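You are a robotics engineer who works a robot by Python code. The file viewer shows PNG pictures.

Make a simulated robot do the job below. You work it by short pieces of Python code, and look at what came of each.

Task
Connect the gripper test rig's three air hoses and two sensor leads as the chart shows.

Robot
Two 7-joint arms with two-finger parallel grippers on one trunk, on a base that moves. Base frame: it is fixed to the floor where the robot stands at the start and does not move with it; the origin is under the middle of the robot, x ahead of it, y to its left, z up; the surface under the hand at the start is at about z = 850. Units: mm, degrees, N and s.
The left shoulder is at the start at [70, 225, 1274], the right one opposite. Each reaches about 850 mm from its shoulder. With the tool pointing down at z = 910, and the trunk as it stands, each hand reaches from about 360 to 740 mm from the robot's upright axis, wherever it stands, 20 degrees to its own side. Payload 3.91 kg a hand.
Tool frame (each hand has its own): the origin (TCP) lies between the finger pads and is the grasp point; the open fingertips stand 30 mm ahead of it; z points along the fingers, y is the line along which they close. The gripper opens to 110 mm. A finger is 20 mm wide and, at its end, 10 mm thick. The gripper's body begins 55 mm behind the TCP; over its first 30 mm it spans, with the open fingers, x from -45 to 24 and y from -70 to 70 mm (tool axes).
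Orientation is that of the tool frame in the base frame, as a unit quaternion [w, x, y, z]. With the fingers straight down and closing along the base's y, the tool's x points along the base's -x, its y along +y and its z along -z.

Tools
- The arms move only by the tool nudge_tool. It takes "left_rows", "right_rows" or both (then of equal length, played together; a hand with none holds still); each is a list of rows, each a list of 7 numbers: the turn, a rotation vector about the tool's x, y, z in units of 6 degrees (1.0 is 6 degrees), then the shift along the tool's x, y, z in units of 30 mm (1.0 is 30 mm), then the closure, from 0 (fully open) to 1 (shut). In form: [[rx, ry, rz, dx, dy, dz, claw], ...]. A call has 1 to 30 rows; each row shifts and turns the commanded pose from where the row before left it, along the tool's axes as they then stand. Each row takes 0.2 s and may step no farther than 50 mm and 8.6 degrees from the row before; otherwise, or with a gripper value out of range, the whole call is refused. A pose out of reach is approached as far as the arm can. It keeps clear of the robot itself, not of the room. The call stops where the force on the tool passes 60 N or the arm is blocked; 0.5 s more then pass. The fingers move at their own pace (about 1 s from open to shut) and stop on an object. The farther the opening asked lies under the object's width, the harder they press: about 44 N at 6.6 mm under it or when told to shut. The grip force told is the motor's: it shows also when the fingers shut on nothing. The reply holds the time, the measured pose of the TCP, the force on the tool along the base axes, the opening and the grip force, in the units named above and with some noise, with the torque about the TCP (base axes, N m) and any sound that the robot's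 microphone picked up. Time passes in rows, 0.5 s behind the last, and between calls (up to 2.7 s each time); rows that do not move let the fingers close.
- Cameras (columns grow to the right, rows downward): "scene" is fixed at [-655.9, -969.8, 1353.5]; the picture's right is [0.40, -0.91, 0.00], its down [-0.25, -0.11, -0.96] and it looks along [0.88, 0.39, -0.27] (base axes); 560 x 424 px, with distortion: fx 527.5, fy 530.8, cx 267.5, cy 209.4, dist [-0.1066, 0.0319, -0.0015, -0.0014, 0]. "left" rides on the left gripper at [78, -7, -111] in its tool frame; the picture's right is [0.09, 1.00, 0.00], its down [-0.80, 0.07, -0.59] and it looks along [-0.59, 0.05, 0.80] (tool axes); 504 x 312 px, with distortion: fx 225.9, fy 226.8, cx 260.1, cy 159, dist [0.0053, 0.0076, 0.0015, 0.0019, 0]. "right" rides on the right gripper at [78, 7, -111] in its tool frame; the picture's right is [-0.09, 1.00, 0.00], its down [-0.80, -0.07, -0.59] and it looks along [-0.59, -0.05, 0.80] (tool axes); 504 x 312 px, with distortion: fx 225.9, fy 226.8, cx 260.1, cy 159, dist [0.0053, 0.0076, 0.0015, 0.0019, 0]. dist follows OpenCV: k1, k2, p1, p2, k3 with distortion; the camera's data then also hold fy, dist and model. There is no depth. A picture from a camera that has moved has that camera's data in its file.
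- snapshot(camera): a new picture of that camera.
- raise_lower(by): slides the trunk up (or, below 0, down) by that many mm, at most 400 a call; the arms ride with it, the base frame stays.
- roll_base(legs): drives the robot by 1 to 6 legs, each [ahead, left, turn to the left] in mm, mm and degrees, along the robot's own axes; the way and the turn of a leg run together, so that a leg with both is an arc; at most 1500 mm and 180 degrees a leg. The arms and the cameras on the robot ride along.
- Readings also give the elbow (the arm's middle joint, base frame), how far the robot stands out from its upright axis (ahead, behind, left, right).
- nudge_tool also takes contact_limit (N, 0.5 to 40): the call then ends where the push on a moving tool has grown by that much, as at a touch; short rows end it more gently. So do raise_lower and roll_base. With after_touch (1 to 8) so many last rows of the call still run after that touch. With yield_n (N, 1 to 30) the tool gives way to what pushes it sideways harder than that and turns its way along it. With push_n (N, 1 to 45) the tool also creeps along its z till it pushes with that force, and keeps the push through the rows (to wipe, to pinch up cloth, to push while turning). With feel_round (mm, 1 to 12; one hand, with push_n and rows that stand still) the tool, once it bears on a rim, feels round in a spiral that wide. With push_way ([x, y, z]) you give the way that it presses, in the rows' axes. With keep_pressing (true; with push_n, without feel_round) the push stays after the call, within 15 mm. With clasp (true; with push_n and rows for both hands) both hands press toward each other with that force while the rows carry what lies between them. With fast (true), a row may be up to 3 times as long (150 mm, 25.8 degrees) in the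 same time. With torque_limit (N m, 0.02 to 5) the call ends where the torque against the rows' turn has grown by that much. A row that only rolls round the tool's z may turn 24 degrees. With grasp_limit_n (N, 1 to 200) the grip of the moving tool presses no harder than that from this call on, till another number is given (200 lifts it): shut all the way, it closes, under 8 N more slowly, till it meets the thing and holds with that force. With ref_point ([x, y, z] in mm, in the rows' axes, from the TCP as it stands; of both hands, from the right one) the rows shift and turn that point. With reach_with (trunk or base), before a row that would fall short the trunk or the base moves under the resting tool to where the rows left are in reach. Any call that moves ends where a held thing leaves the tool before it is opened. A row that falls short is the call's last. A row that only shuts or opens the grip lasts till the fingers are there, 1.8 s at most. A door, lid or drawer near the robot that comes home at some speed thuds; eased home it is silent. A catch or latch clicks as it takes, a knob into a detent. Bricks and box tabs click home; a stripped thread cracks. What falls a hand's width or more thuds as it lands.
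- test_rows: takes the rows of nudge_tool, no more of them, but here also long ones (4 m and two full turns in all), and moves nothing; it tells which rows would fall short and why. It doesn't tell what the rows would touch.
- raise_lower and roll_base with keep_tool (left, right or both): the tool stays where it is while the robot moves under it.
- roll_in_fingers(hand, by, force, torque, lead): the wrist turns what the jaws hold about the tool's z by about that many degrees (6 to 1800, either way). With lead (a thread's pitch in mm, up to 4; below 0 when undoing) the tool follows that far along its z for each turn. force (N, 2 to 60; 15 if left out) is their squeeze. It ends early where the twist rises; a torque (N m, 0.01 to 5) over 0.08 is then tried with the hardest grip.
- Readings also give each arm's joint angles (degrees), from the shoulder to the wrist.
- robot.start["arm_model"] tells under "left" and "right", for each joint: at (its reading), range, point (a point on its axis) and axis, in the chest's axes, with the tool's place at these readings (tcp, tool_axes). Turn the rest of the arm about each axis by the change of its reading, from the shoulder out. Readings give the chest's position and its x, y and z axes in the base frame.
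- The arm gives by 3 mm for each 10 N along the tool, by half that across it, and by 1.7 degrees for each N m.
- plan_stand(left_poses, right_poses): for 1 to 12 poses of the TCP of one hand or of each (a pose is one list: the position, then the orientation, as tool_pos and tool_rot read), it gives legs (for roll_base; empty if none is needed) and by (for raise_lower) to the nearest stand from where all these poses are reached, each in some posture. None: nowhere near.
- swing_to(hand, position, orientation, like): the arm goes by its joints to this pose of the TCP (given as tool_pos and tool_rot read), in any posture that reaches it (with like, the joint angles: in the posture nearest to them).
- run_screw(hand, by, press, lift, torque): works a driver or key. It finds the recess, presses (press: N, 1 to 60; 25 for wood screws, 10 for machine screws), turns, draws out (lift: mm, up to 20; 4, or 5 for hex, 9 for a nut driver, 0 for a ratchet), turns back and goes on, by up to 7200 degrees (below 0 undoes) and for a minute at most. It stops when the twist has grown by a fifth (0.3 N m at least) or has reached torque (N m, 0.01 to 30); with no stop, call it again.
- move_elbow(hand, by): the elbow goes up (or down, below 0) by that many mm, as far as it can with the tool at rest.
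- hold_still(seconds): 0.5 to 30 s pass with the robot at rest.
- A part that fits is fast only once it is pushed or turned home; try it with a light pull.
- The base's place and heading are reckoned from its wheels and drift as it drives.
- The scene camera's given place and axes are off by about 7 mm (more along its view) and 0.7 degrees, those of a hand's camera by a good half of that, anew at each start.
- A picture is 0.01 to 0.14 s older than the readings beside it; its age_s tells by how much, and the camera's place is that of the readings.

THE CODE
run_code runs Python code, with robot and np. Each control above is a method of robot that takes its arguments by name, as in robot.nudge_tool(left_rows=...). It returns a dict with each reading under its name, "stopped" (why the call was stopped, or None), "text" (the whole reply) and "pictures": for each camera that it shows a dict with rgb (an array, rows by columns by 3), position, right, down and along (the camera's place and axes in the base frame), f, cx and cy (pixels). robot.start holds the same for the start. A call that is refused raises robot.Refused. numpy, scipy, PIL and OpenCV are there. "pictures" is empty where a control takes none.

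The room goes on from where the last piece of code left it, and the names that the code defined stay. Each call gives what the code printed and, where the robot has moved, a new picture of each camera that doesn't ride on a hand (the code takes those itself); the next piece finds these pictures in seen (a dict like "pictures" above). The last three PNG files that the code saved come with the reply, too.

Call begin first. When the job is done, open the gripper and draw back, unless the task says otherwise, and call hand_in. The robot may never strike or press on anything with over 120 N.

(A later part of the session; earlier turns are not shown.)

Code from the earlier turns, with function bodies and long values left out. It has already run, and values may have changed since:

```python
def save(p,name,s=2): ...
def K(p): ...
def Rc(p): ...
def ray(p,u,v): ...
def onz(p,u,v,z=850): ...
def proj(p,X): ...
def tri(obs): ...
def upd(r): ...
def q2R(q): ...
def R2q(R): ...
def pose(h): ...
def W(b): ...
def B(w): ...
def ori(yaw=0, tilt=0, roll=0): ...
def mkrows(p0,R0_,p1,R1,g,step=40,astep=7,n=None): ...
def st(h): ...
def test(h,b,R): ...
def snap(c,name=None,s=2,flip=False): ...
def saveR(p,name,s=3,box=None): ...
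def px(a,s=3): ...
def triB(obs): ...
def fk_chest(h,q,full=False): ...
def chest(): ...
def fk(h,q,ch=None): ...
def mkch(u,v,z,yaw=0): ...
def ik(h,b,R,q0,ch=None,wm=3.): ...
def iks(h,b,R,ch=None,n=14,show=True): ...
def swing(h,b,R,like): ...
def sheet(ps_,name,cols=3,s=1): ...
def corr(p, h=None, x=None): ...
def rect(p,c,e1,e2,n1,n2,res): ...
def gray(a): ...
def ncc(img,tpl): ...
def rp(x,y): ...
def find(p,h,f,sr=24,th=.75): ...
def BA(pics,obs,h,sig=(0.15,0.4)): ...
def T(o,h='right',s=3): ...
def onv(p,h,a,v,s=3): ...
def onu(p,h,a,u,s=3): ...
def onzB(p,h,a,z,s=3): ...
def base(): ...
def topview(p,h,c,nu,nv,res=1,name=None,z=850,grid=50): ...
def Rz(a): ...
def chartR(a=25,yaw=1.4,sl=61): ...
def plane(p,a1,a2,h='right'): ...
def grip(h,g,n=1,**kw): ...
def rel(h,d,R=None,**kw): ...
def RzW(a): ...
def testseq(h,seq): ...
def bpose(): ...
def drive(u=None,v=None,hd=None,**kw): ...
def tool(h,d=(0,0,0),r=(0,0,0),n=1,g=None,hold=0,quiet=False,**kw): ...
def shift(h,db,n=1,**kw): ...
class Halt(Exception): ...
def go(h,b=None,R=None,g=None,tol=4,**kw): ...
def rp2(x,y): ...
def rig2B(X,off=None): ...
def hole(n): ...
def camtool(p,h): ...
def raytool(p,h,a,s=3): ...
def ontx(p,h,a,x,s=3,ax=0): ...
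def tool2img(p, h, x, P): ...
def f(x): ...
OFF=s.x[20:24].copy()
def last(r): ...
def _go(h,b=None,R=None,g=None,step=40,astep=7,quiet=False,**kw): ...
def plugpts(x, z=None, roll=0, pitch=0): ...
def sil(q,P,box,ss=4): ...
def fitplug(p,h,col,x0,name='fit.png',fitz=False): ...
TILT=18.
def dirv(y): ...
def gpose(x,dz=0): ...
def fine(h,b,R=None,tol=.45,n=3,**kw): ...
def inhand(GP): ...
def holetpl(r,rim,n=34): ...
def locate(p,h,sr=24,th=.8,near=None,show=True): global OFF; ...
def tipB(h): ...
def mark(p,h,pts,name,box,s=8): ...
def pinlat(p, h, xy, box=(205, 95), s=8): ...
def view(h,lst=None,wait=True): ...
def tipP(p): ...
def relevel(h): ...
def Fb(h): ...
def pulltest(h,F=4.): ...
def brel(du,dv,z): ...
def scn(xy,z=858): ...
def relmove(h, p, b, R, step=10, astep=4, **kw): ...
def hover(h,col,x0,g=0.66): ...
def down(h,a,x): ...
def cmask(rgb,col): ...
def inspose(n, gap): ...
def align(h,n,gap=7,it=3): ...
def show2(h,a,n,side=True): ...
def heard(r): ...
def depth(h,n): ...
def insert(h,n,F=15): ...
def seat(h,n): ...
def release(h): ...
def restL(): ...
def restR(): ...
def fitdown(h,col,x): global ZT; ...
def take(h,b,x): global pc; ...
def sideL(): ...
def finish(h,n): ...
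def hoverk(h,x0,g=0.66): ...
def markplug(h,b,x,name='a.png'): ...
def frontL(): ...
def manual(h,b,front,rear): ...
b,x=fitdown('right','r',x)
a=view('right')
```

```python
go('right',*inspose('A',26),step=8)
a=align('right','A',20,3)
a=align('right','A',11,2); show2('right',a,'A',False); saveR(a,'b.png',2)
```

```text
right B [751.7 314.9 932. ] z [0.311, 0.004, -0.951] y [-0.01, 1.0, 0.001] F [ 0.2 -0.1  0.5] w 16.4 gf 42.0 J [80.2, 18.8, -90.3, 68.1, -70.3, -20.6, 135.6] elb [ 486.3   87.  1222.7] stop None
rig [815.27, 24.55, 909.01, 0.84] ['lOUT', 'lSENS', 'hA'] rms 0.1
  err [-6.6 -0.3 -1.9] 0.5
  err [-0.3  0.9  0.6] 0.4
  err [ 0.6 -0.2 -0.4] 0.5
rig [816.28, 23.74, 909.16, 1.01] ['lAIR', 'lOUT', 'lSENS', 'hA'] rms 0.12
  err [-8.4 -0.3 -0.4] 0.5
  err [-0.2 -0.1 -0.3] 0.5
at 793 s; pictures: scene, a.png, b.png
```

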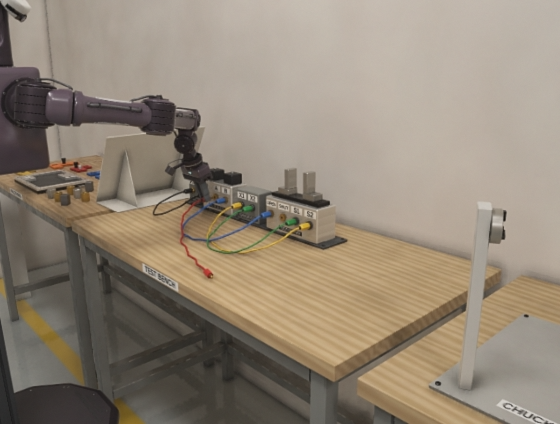

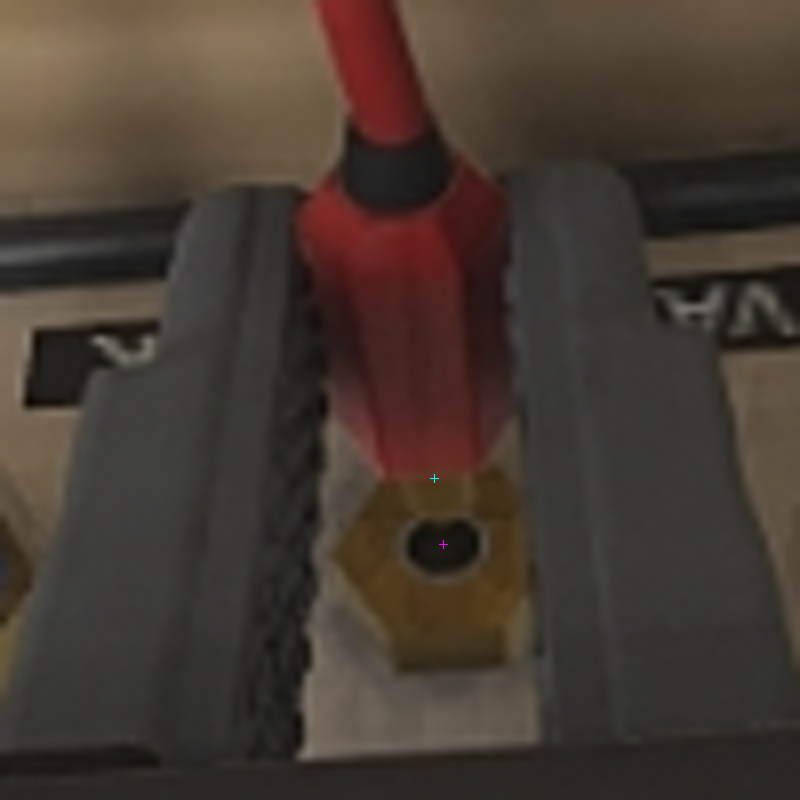

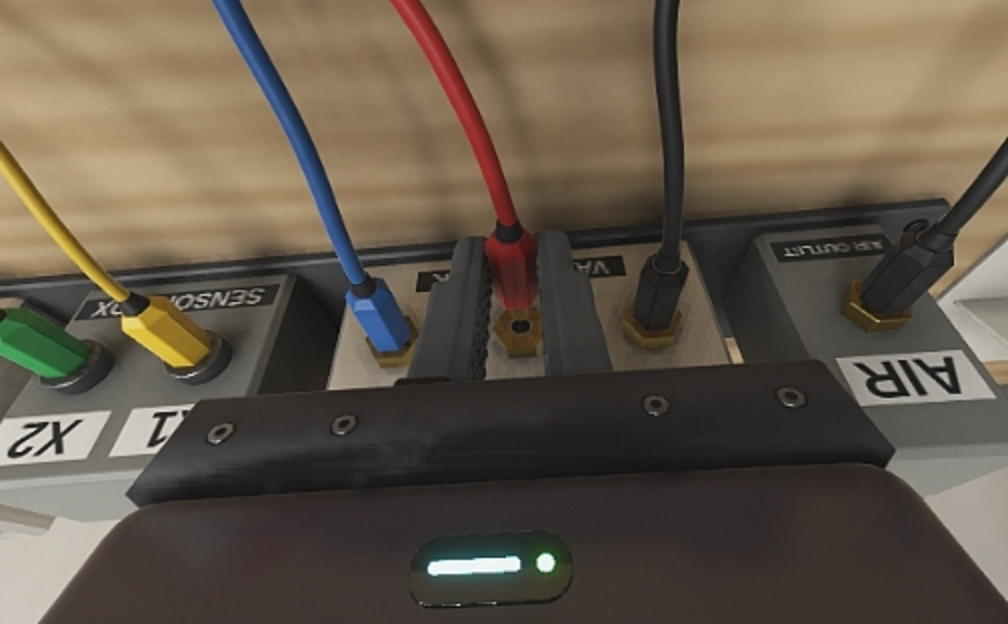

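```python
shift('right',[0,-0.2,0.4],hold=1,quiet=True)
a,e=insert('right','A',18); show2('right',a,'A',False)
```

```text
right B [778.4 315.8 934. ] z [0.307, 0.003, -0.952] y [-0.009, 1.0, 0.0] F [-3.6  0.4 -0.1] w 16.4 gf 42.3 J [80.9, 14.7, -90.4, 58.5, -69.2, -18.0, 130.4] elb [ 495.4  110.3 1227.1] stop None
[]
['the right tool went since the first touch: [8.5, -3.7, -0.2]', 'heard: snap']
right B [787.1 316.4 934.7] z [0.309, 0.003, -0.951] y [-0.013, 1.0, -0.002] F [-4.8  0.7  0.7] w 16.4 gf 41.5 J [81.0, 12.9, -90.5, 54.6, -68.6, -17.2, 128.0] elb [ 496.1  119.2 1224.9] stop stopped in row 5 (right hand): it sank and bears again, or is held from two sides; the commanded pose is now the measured one
depth [ 9.7 -0.4  0.4] F [-4.   0.8  0.9]
at 800 s; pictures: scene, a.png
```

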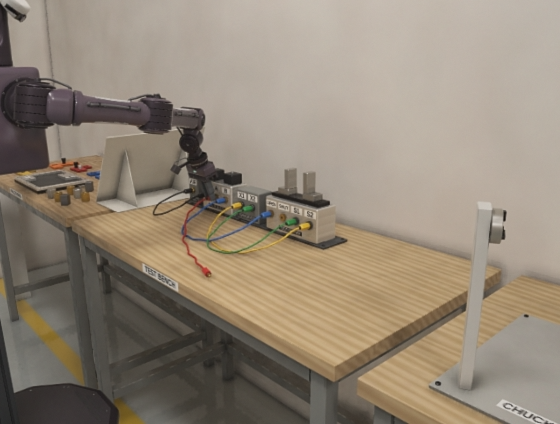

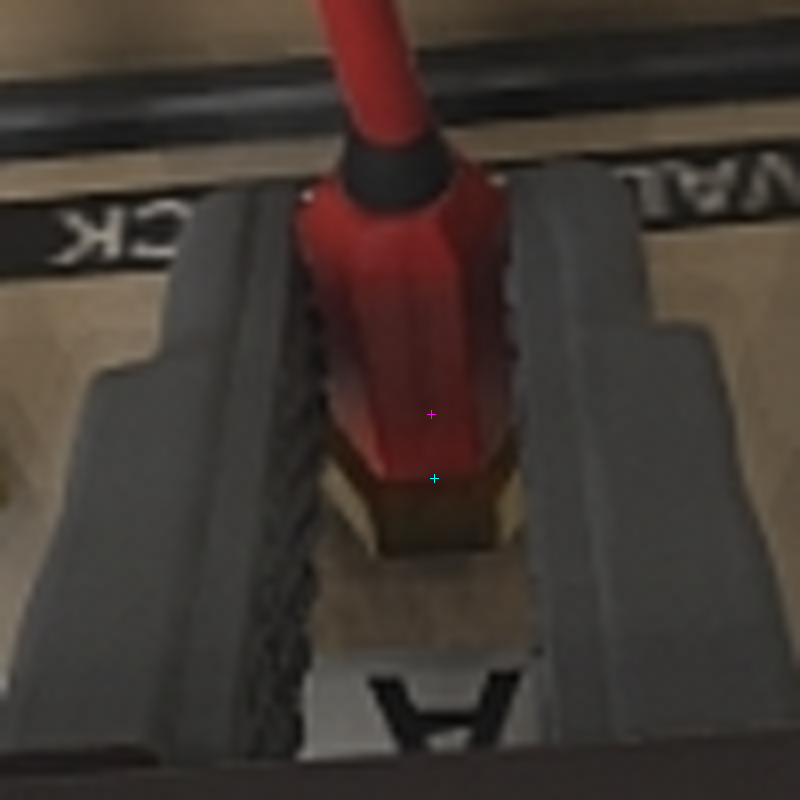

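```python
finish('right','A')
go('right',[700,270,1040],ori(10,25))
restR()
drive(132,-150)
frontL()
go('left',[520,-60,1000],ori(-100,TILT))
a=view('left'); saveR(a,'a.png',2); print(scn((207,272))); x=fitplug(a,'left','r',[490,-120,-110])
```

```text
right B [787.2 316.3 934.9] z [0.301, 0.005, -0.954] y [-0.018, 1.0, -0.0] F [-14.   -1.    4.7] w 16.4 gf 41.4 J [81.0, 12.1, -90.5, 52.7, -68.6, -16.4, 126.9] elb [ 496.8  123.5 1225.8] stop None
[]
  u 787.1 F [-7.5  0.1  3.8] []
  u 787.0 F [-2.8 -1.3  2.1] []
  u 786.9 F [2.6 1.3 1.4] []
  u 786.8 F [4.3 0.2 1.1] []
gave 0.4 F [5.  0.5 1.3]
right B [786.9 316.7 932.8] z [0.304, 0.008, -0.953] y [-0.018, 1.0, 0.003] F [-0.3  0.1  0.4] w 30.3 gf 0.0 J [80.7, 13.2, -90.1, 54.9, -68.6, -17.3, 127.8] elb [ 496.8  119.  1224.8] stop None
right B [778.8 314.9 981.4] z [0.306, 0.009, -0.952] y [-0.018, 1.0, 0.003] F [0.5 0.3 0.1] w 30.3 gf 0.1 J [84.3, 15.4, -86.8, 60.3, -75.1, -17.7, 131.3] elb [ 495.6  106.  1243.5] stop None
right B [ 700.5  271.  1041.3] z [0.42, 0.071, -0.905] y [-0.171, 0.985, -0.003] F [ 0.8 -0.1 -0.4] w 30.3 gf 0.1 J [93.1, 37.8, -91.3, 99.0, -74.2, -17.2, 139.5] elb [ 452.8   -1.8 1285.3] stop None
right B [ 611.4  122.3 1049.2] z [0.47, 0.332, -0.818] y [-0.574, 0.819, 0.003] F [ 0.6  0.1 -0.2] w 110.1 gf 0.1 J [88.7, 84.6, -89.7, 123.0, -54.1, -2.6, 92.8] elb [ 252.9 -130.6 1270.3] stop None
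base [ 129.7 -147.3] hd 0.7 chest z 1271.6 None
left B [ 465.   275.8 1090.5] z [0.572, 0.003, -0.82] y [-0.005, 1.0, -0.0] F [ 0.3 -0.1  0.4] w 37.5 gf 0.0 J [87.6, 127.1, -79.4, 141.4, -60.4, -1.5, 105.6] elb [  34.6  326.8 1286.3] stop None
left B [ 557.5   89.7 1067.8] z [0.436, -0.306, -0.846] y [0.579, 0.816, 0.003] F [0.2 0.2 0. ] w 37.5 gf 0.1 J [80.1, 84.9, -73.9, 134.4, -63.8, -4.1, 103.2] elb [ 240.9  373.2 1266.7] stop None
left B [ 522.2  -61.5 1000.8] z [-0.058, -0.3, -0.952] y [0.985, -0.174, -0.005] F [ 1.2 -0.1 -1. ] w 37.5 gf 0.1 J [89.7, 46.3, -93.2, 119.3, -71.1, 6.4, 63.1] elb [ 417.7  282.6 1269.5] stop None
[ 488.4 -163.2  858. ]
plug r [ 480.5 -121.1 -106.2] miss 0.127
at 827 s; pictures: scene, a.png, fit.png
```

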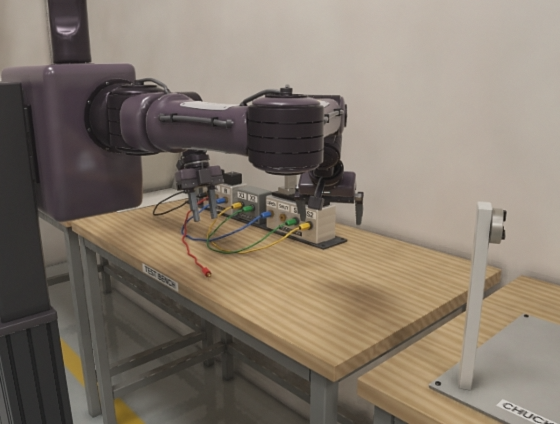

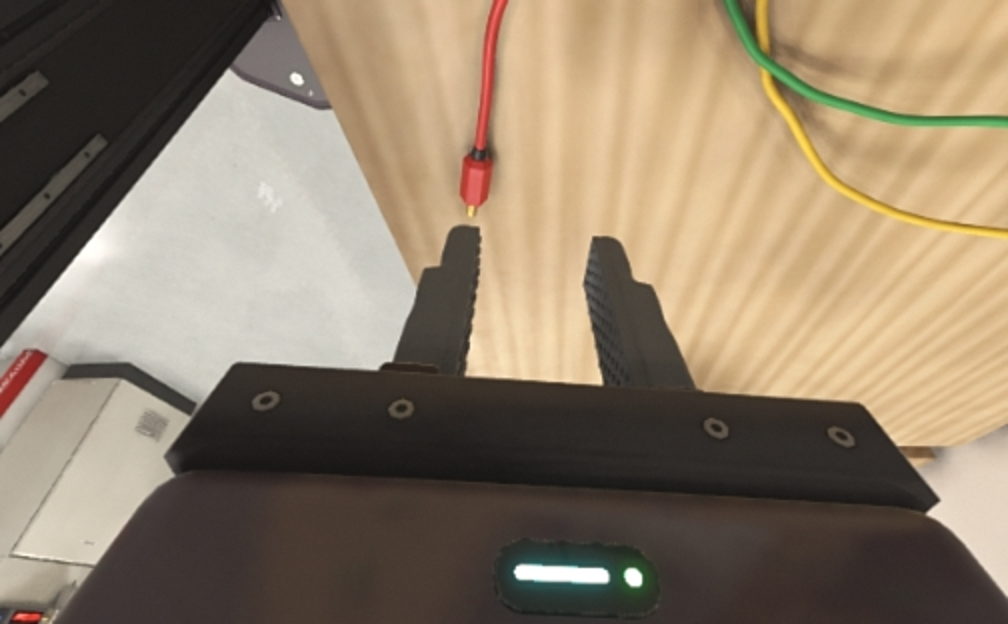

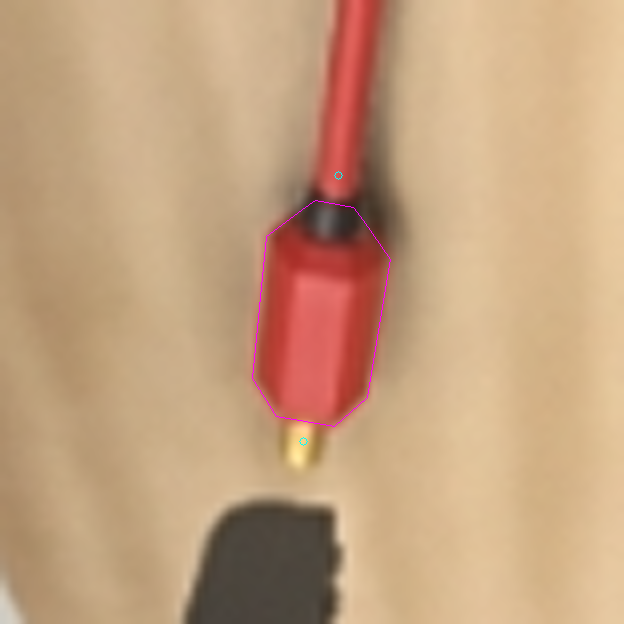

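```python
a,x=hover('left','r',x)
down('left',a,x)
b,x=fitdown('left','r',x); markplug('left',b,x)
```

```text
left B [ 481. -115.  915.] z [-0.084, -0.295, -0.952] y [0.961, -0.275, -0.0] F [ 0.6 -0.6 -0.3] w 37.5 gf 0.0 J [79.1, 36.0, -99.2, 115.8, -63.7, -6.0, 59.7] elb [ 447.9  235.7 1223.7] stop None
plug r [ 480.2 -120.9 -105.9] miss 0.129
plug r [ 480.3 -122.1 -105.7] miss 0.158
left B [ 481.2 -116.9  882.4] z [-0.088, -0.304, -0.948] y [0.961, -0.277, -0.0] F [-0.5 -0.4 -0.4] w 37.5 gf 0.2 J [75.3, 35.3, -101.2, 112.1, -60.0, -8.6, 55.3] elb [ 447.8  236.4 1203.1] stop stopped in row 7 (left hand): the force on the tool changed by as much as was asked; the commanded pose now lies on the row's line, as far along as the tool got
plug r [ 479.7 -121.3 -105.9] miss 0.187
fwd 7.5117639486205094
fwd 7.5117639486205094
at 834 s; pictures: scene, fit.png, a.png
```

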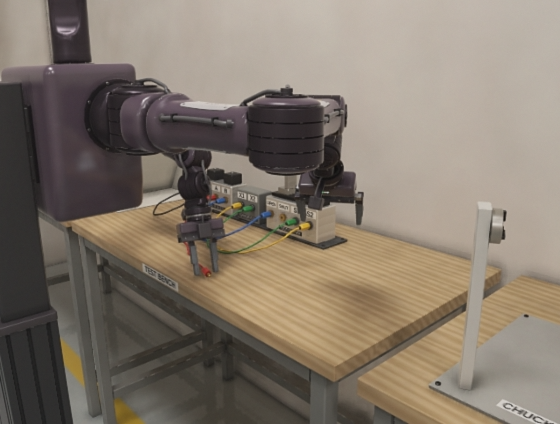

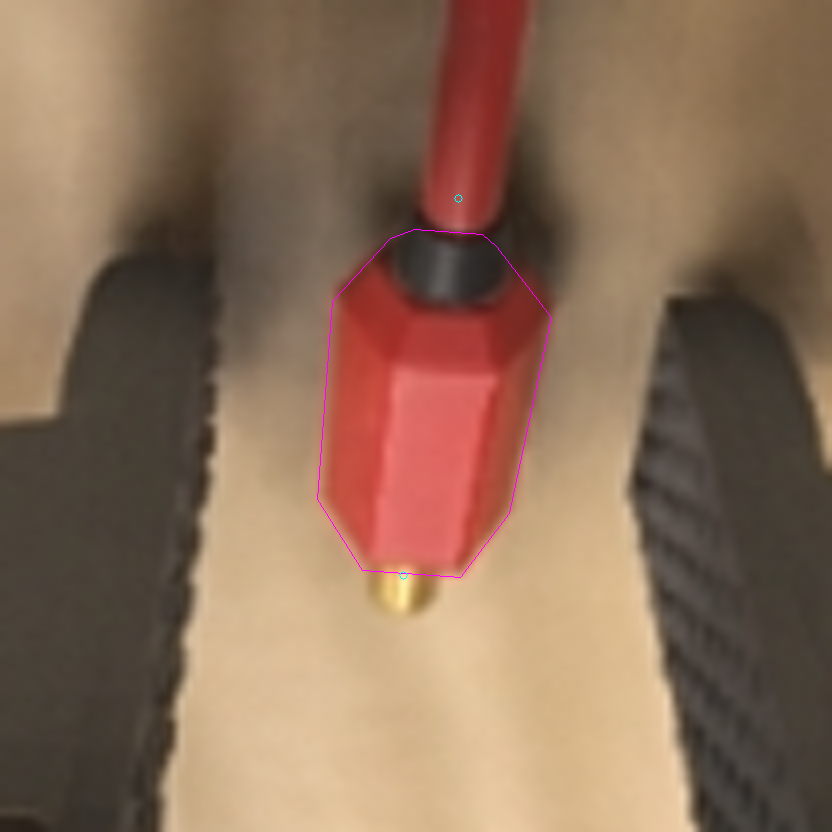

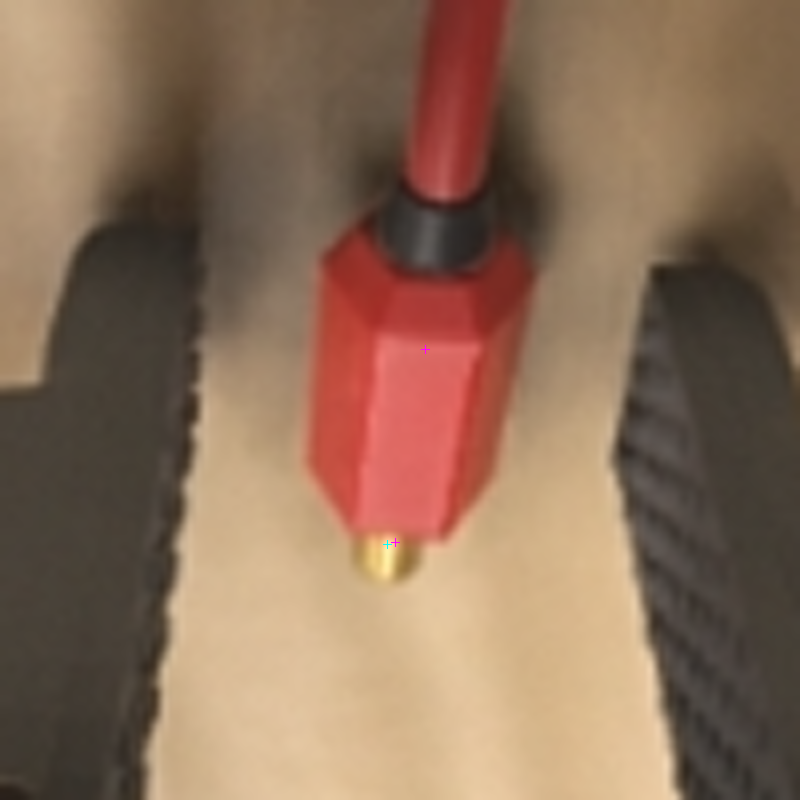

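```python
import inspect
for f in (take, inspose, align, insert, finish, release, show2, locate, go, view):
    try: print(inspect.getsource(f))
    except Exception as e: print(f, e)
print(b,x, OFF)
print(st)
print(pose('left'))
```

```text
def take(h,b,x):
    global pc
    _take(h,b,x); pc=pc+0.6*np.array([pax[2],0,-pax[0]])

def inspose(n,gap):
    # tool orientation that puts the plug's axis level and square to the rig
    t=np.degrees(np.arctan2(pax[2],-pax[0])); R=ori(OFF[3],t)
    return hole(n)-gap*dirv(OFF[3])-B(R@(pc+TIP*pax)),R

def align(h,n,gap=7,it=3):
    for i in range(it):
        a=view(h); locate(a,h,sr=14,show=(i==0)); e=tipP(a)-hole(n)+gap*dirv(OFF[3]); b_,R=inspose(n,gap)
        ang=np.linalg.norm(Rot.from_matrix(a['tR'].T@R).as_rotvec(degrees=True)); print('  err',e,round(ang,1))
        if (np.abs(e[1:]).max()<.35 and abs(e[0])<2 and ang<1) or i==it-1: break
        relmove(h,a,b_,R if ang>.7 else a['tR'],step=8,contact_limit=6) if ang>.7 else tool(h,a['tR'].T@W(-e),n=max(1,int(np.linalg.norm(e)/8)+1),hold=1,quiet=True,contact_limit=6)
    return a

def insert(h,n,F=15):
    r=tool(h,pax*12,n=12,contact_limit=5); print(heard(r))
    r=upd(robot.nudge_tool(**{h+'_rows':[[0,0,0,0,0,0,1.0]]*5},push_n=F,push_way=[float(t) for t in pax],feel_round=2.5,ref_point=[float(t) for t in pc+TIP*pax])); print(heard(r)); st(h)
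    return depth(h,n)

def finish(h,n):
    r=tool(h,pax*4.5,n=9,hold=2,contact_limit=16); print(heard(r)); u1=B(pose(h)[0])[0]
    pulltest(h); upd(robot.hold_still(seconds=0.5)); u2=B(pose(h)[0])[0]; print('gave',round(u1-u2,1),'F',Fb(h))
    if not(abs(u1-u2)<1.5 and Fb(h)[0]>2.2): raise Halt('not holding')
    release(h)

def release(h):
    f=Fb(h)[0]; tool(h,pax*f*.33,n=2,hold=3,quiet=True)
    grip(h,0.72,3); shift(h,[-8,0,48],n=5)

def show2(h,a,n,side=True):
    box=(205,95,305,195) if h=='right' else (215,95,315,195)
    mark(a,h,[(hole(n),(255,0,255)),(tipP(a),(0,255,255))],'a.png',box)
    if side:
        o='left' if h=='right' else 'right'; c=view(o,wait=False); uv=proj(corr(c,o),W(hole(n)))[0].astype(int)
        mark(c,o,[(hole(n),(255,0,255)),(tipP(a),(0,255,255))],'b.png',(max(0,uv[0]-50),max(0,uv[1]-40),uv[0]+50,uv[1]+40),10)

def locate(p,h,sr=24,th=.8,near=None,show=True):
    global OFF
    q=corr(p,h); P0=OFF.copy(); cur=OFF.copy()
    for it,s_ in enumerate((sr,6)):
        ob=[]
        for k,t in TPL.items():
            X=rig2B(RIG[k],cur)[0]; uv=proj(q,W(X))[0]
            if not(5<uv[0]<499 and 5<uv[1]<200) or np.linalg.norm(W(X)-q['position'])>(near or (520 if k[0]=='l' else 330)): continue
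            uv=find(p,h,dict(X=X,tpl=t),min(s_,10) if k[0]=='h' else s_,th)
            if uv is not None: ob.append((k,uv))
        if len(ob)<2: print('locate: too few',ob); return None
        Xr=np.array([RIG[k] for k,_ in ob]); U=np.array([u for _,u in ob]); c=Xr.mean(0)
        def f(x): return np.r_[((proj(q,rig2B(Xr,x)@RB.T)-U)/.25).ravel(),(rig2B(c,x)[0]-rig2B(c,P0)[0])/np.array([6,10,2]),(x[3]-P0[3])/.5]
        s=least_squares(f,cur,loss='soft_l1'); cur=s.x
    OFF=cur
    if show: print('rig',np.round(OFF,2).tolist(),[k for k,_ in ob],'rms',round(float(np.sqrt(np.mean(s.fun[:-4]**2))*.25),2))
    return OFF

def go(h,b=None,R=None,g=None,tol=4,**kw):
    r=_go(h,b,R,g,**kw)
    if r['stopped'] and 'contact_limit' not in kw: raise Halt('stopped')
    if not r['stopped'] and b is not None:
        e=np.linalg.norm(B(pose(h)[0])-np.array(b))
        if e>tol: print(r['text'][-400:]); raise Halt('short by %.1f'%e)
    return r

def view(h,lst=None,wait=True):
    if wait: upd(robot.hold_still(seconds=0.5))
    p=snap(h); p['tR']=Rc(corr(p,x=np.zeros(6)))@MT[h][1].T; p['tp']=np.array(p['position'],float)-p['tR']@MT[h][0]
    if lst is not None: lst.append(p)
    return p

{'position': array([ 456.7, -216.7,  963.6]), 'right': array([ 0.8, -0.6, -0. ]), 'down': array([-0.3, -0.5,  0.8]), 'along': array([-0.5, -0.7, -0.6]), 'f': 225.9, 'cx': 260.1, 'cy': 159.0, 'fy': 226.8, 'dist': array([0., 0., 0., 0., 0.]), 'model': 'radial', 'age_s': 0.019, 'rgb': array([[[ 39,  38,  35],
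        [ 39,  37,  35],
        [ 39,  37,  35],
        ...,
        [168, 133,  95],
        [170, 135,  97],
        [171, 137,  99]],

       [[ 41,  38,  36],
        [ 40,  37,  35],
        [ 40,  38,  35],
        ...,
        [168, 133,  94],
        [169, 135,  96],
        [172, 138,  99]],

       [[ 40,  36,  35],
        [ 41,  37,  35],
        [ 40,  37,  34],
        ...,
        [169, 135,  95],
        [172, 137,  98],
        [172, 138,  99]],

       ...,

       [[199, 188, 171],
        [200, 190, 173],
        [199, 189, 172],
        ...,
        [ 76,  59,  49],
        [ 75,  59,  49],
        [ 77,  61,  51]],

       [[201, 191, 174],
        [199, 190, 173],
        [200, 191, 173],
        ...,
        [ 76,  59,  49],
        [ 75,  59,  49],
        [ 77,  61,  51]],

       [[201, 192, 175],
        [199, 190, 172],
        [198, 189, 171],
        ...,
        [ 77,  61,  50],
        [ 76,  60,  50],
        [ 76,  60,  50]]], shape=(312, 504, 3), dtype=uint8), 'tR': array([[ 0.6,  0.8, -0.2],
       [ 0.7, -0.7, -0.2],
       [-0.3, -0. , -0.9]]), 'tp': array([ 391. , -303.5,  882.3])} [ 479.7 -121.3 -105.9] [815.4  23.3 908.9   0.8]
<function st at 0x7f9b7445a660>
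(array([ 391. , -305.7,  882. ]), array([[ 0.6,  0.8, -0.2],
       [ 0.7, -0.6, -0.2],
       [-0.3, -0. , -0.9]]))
at 834 s; pictures: none, as the robot has not moved
```

```python
take('left',b,x)
st('left')
a=view('left'); saveR(a,'a.png',2)
```

```text
left B [ 482.7 -116.4  881.9] z [-0.089, -0.304, -0.949] y [0.961, -0.276, -0.002] F [-0.8 -0.2  0.9] w 16.5 gf 41.8 J [75.3, 35.3, -101.2, 112.2, -60.1, -8.5, 55.4] elb [ 447.2  234.3 1203.2] stop None
pc [ 0.7  0.  25.7] pax [-0.949, 0.0, 0.316]
left B [ 481.4 -115.5  923.8] z [-0.089, -0.304, -0.949] y [0.961, -0.276, -0.002] F [-0.2 -0.1  0.4] w 16.5 gf 42.2 J [79.0, 36.5, -97.5, 116.4, -64.9, -5.4, 60.0] elb [ 444.4  242.9 1224.3] stop None
left B [ 481.6 -115.4  923.6] z [-0.089, -0.304, -0.949] y [0.961, -0.276, -0.002] F [-0.1  0.7 -0.9] w 16.5 gf 41.8 J [79.0, 36.5, -97.5, 116.3, -64.8, -5.4, 59.9] elb [ 444.4  242.9 1224.3] stop None
at 839 s; pictures: scene, b.png, a.png
```

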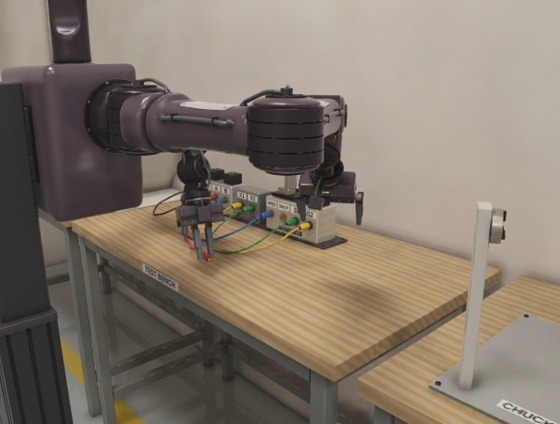

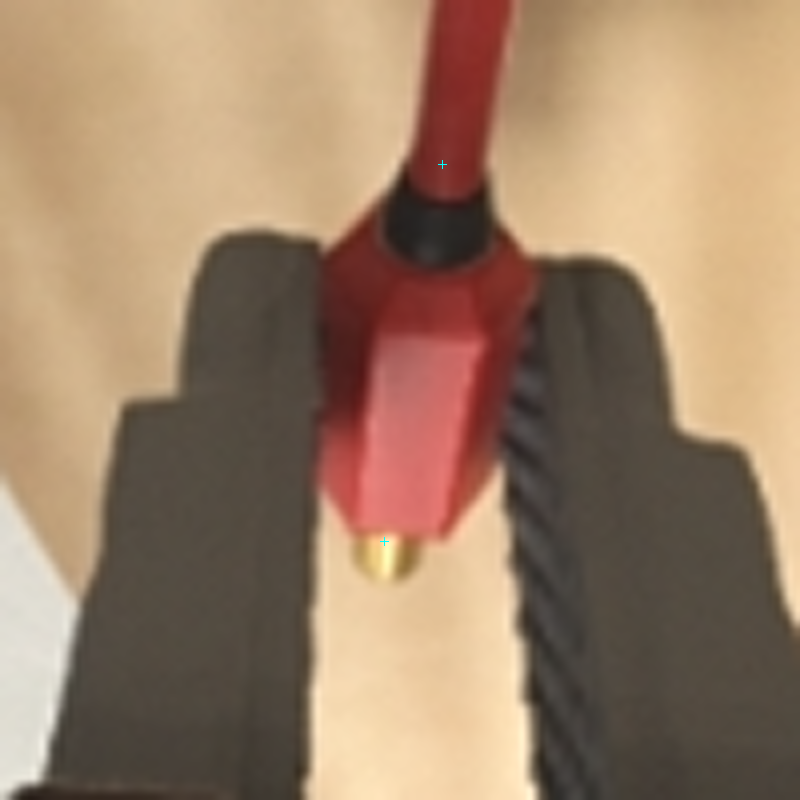

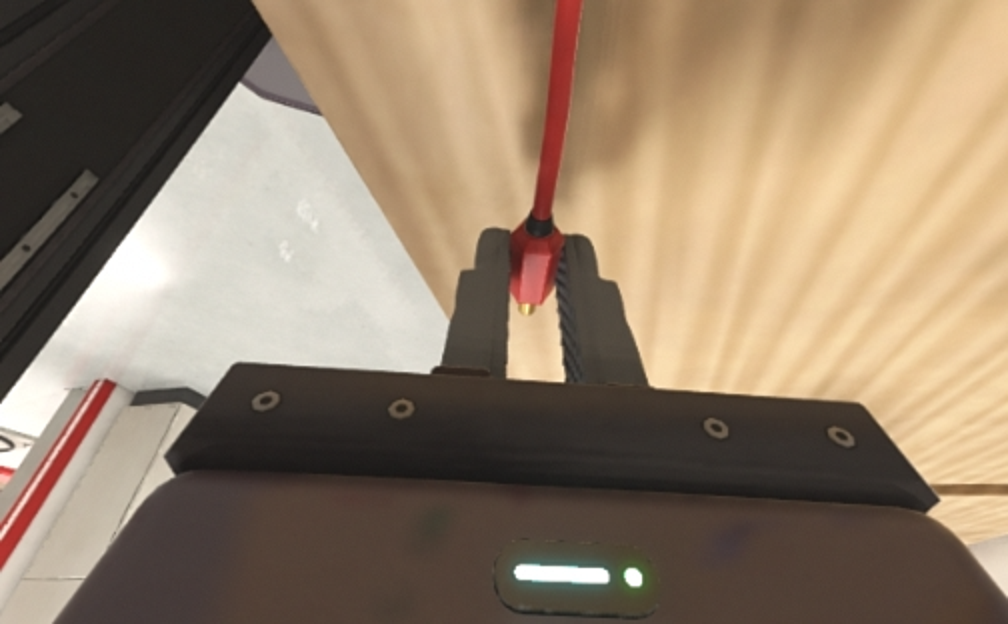

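```python
wp=[([520,-110,965],-95),([620,-85,975],-60),([700,-45,968],-25),([738,-28,948],0.8)]
print(TILT)
print(testseq('left',[(p_,ori(y_,TILT)) for p_,y_ in wp]))
for p_,y_ in wp[:3]:
    go('left',p_,ori(y_,TILT),step=15,astep=4)
a=view('left'); saveR(a,'a.png',2)
```

```text
18.0
9 every row is in reach
None
left B [ 519.2 -109.1  963.8] z [-0.033, -0.306, -0.951] y [0.996, -0.09, -0.005] F [0.3 0.5 0.1] w 16.5 gf 41.5 J [82.6, 37.6, -92.6, 115.1, -68.9, -2.4, 70.0] elb [ 443.2  247.2 1240.1] stop None
left B [620.1 -85.5 976.1] z [0.159, -0.264, -0.951] y [0.863, 0.505, 0.004] F [-0.4  0.6  0.2] w 16.5 gf 41.3 J [83.5, 36.6, -90.2, 103.0, -68.9, -8.0, 93.7] elb [ 448.9  239.9 1244.1] stop None
left B [700.8 -45.1 967.4] z [0.282, -0.132, -0.95] y [0.426, 0.905, 0.0] F [-0.4  1.2 -0.8] w 16.5 gf 42.3 J [81.8, 32.9, -88.0, 88.4, -70.8, -15.5, 116.3] elb [ 456.   224.9 1234.8] stop None
at 845 s; pictures: scene, a.png
```

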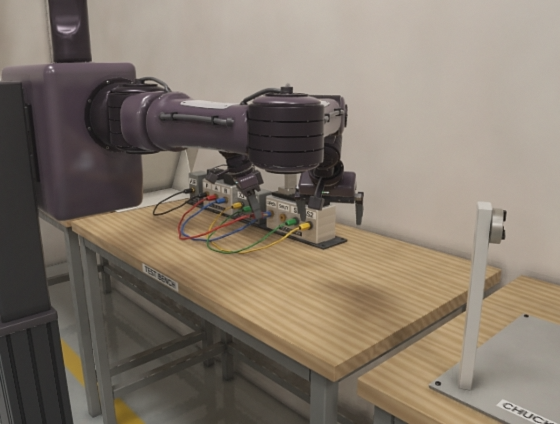

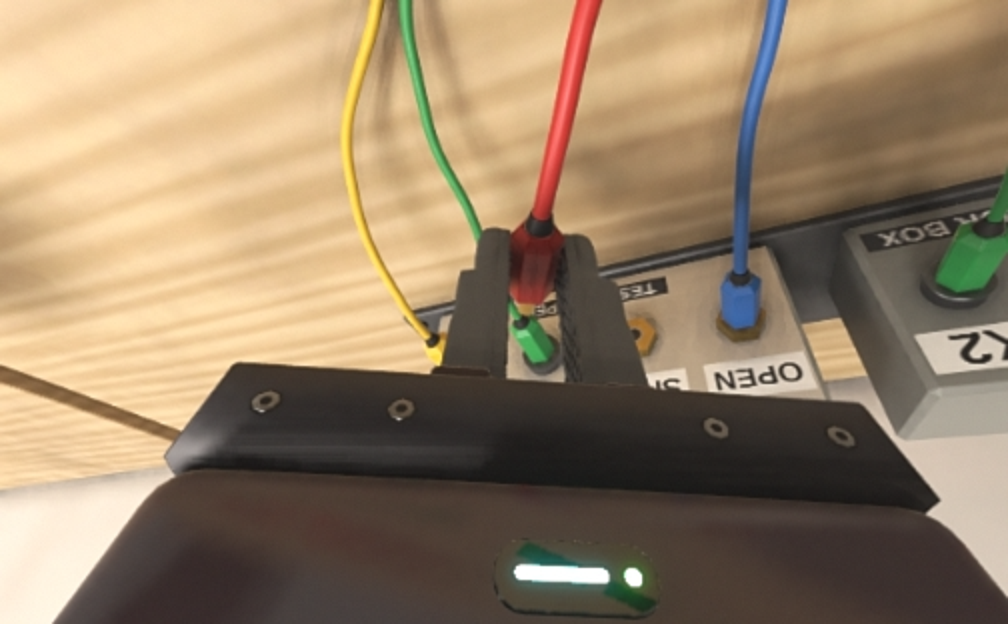

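```python
go('left',[735,-28,955],ori(0.8,TILT),step=10,astep=4)
a=view('left'); r=locate(a,'left',sr=30)
saveR(a,'c.png',2)
if r is not None: show2('left',a,'SHUT',False)
```

```text
left B [734.7 -28.9 955.7] z [0.307, 0.005, -0.952] y [-0.018, 1.0, -0.001] F [-0.2  0.4 -0.2] w 16.5 gf 42.2 J [81.9, 26.7, -88.4, 77.6, -74.3, -20.5, 138.3] elb [ 475.7  197.6 1228.7] stop None
rig [815.72, 22.27, 907.89, 1.22] ['lBOX', 'hSHUT'] rms 0.06
at 848 s; pictures: scene, c.png, a.png
```

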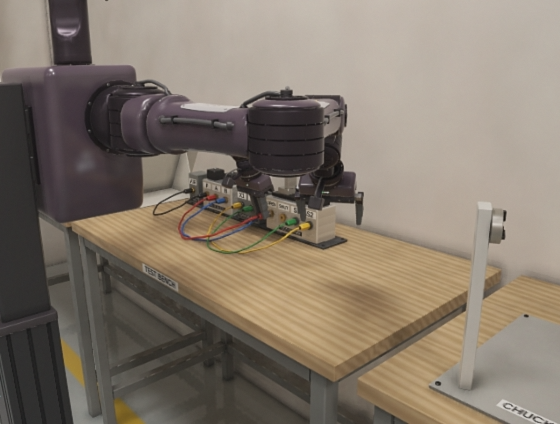

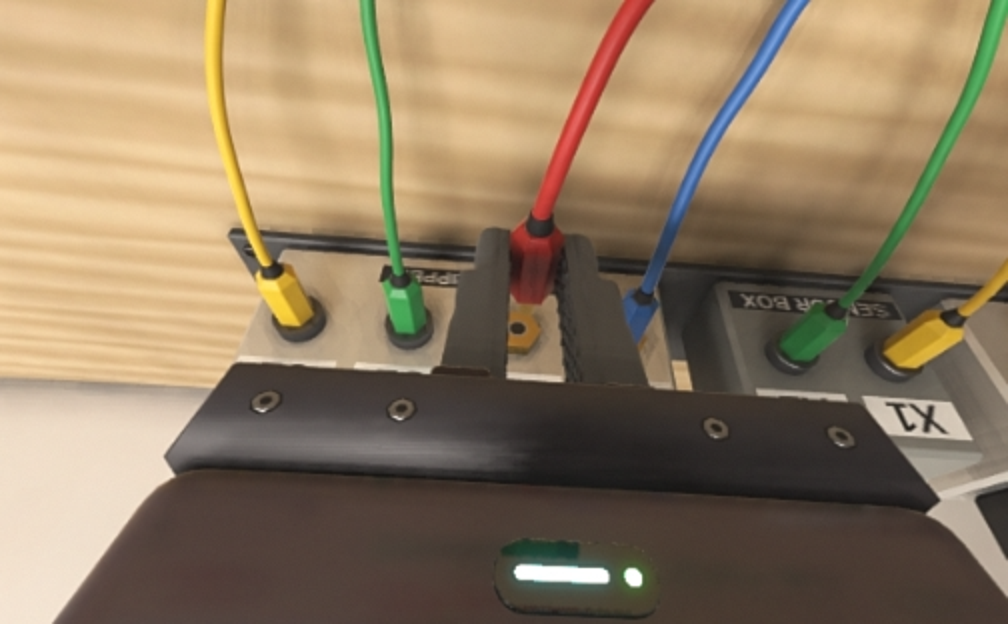

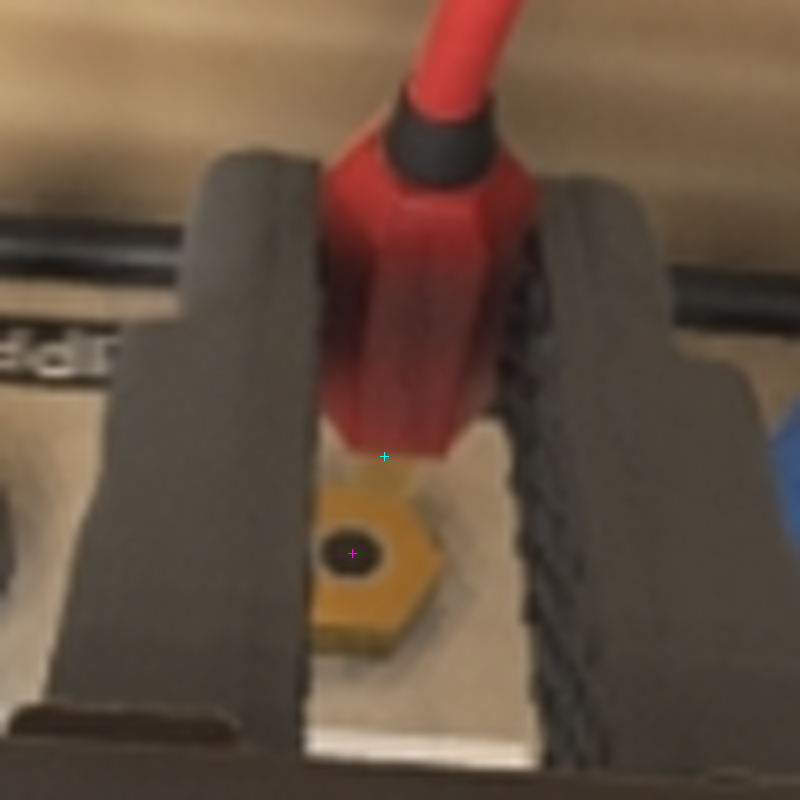

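```python
go('left',*inspose('SHUT',26),step=8)
a=align('left','SHUT',20,3)
a=align('left','SHUT',11,2)
show2('left',a,'SHUT',False); saveR(a,'c.png',2)
```

```text
left B [756.6 -28.5 933. ] z [0.321, 0.002, -0.947] y [-0.017, 1.0, -0.004] F [ 0.1 -0.5 -0.5] w 16.5 gf 41.8 J [80.2, 24.1, -89.7, 70.6, -69.4, -20.5, 133.1] elb [ 475.8  183.2 1223.7] stop None
rig [815.22, 22.62, 908.14, 1.25] ['lBOX', 'hSHUT'] rms 0.0
  err [-6.4  0.2 -0.8] 0.5
  err [ 0.6 -0.2 -0.7] 0.5
  err [0.6 0.4 0.3] 0.4
rig [815.67, 22.75, 908.39, 1.19] ['lBOX', 'hSHUT'] rms 0.0
  err [-8.5  0.1  0.3] 0.4
  err [-0.5  0.3  0.1] 0.5
at 854 s; pictures: scene, a.png, c.png
```

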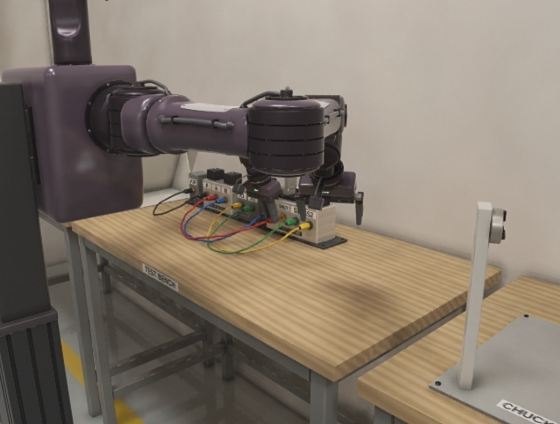

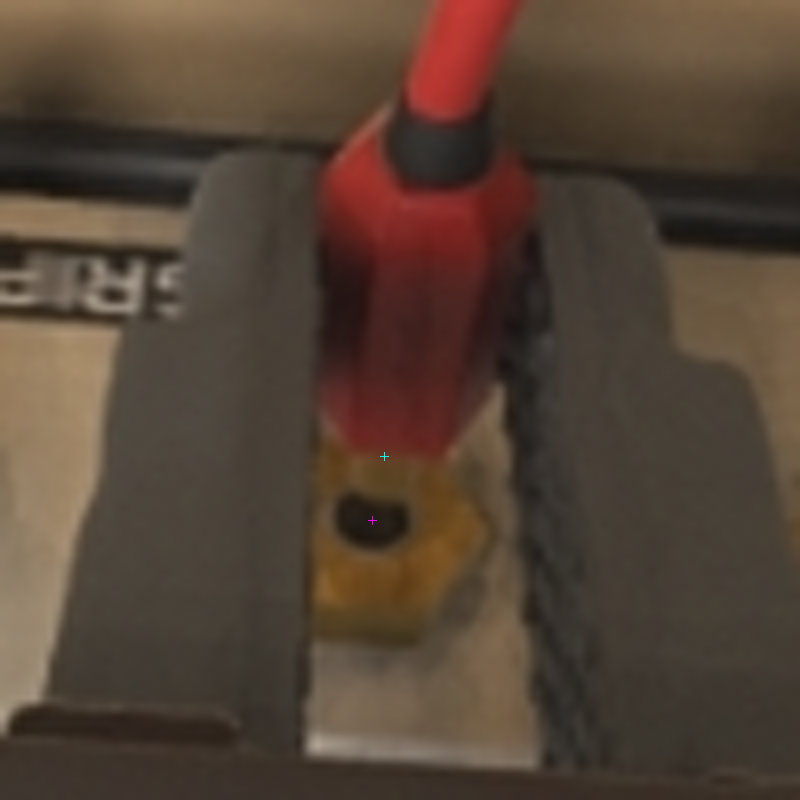

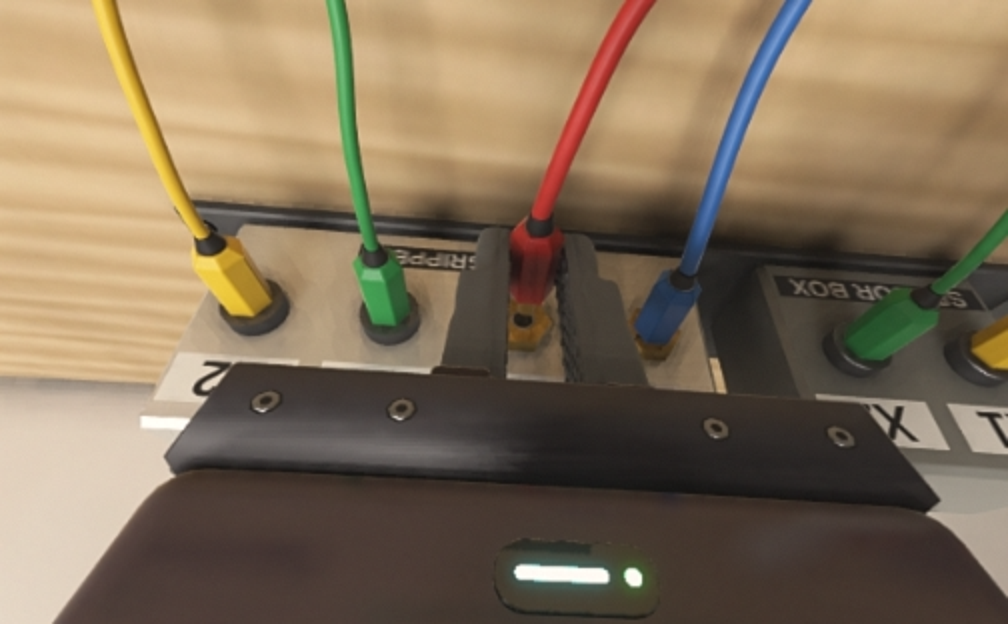

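```python
d=insert('left','SHUT',18); print(d)
a=view('left'); show2('left',a,'SHUT',False)
```

```text
left B [781.9 -26.4 934.7] z [0.319, 0.003, -0.948] y [-0.017, 1.0, -0.002] F [-2.4 -0.5 -0.3] w 16.5 gf 42.1 J [81.6, 19.9, -91.5, 61.7, -67.7, -17.0, 129.2] elb [ 484.6  162.5 1228.1] stop None
[]
['the left tool went since the first touch: [8.1, -3.8, 0.2]', 'heard: snap']
left B [793.3 -26.2 934. ] z [0.317, 0.005, -0.949] y [-0.015, 1.0, -0.0] F [-5.   0.   1.6] w 16.5 gf 41.9 J [81.7, 17.8, -91.5, 57.3, -67.6, -16.0, 127.1] elb [ 486.7  150.  1226.9] stop stopped in row 5 (left hand): it sank and bears again, or is held from two sides; the commanded pose is now the measured one
depth [10.4  0.6 -0.7] F [-5.3 -0.2  1.1]
({'position': array([ 606.9, -315.9, 1015.2]), 'right': array([ 0.3,  0.9, -0. ]), 'down': array([ 0.6, -0.2,  0.8]), 'along': array([ 0.8, -0.3, -0.6]), 'f': 225.9, 'cx': 260.1, 'cy': 159.0, 'fy': 226.8, 'dist': array([0., 0., 0., 0., 0.]), 'model': 'radial', 'age_s': 0.037, 'rgb': array([[[228, 192, 146],
        [227, 191, 145],
        [228, 192, 147],
        ...,
        [205, 173, 128],
        [204, 172, 127],
        [204, 174, 129]],

       [[230, 192, 147],
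        [230, 193, 148],
        [226, 190, 145],
        ...,
        [205, 173, 129],
        [204, 173, 128],
        [203, 173, 129]],

       [[230, 193, 148],
        [228, 191, 146],
        [230, 193, 148],
        ...,
        [204, 173, 129],
        [203, 172, 128],
        [202, 171, 127]],

       ...,

       [[238, 221, 205],
        [237, 221, 204],
        [236, 221, 204],
        ...,
        [ 64,  50,  45],
        [ 64,  50,  46],
        [ 63,  50,  44]],

       [[238, 221, 204],
        [237, 221, 204],
        [236, 221, 203],
        ...,
        [ 65,  51,  45],
        [ 64,  50,  45],
        [ 64,  50,  44]],

       [[237, 222, 204],
        [237, 222, 205],
        [237, 221, 204],
        ...,
        [ 66,  52,  45],
        [ 66,  52,  46],
        [ 63,  49,  44]]], shape=(312, 504, 3), dtype=uint8), 'tR': array([[-0.9,  0.4,  0.3],
       [ 0.4,  0.9, -0.1],
       [-0.3,  0. , -0.9]]), 'tp': array([ 709.4, -353. ,  934.1])}, array([10.4,  0.6, -0.7]))
at 861 s; pictures: scene, a.png
```

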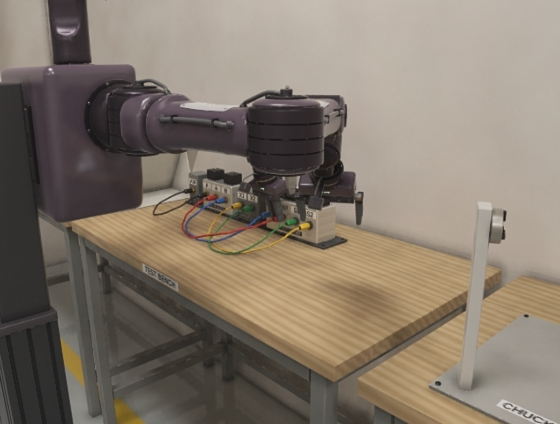

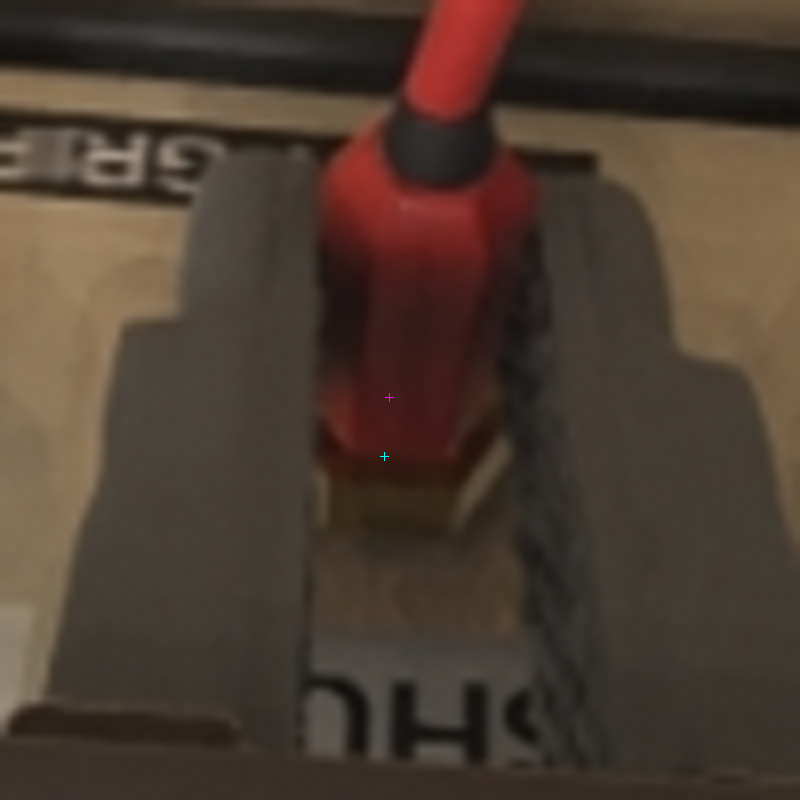

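```python
finish('left','SHUT')
shift('left',[-60,0,40],n=5)
a=view('left'); saveR(a,'a.png',2)
```

```text
left B [793.5 -26.2 934.2] z [0.309, 0.005, -0.951] y [-0.016, 1.0, -0.0] F [-14.    0.    2.3] w 16.5 gf 42.0 J [81.8, 17.0, -91.6, 55.6, -67.8, -15.4, 126.3] elb [ 487.9  148.6 1225.4] stop None
[]
  u 793.4 F [-9.5  0.6  1.7] []
  u 793.2 F [-3.6  0.8  1.2] []
  u 793.1 F [ 2.6 -1.   1.5] []
  u 793.0 F [5.5 1.  0.9] []
gave 0.5 F [4.7 1.4 1.1]
left B [791.7 -27.9 932.5] z [0.315, 0.004, -0.949] y [-0.017, 1.0, -0.001] F [-0.1  0.3 -0.6] w 30.6 gf 0.0 J [81.4, 18.1, -91.1, 57.9, -67.6, -16.4, 127.3] elb [ 488.4  153.8 1225. ] stop None
left B [783.8 -28.7 981.3] z [0.315, 0.004, -0.949] y [-0.017, 1.0, -0.001] F [-0.   0.3 -0.7] w 30.6 gf 0.0 J [85.1, 20.5, -87.9, 63.5, -74.0, -16.7, 130.7] elb [ 482.8  166.1 1247.8] stop None
left B [ 722.5  -27.6 1020.9] z [0.317, 0.005, -0.949] y [-0.02, 1.0, -0.001] F [-0.3 -0.   1.8] w 30.6 gf 0.1 J [95.0, 28.5, -96.3, 85.4, -76.2, -10.9, 146.8] elb [ 468.5  204.8 1292.2] stop None
at 875 s; pictures: scene, a.png
```

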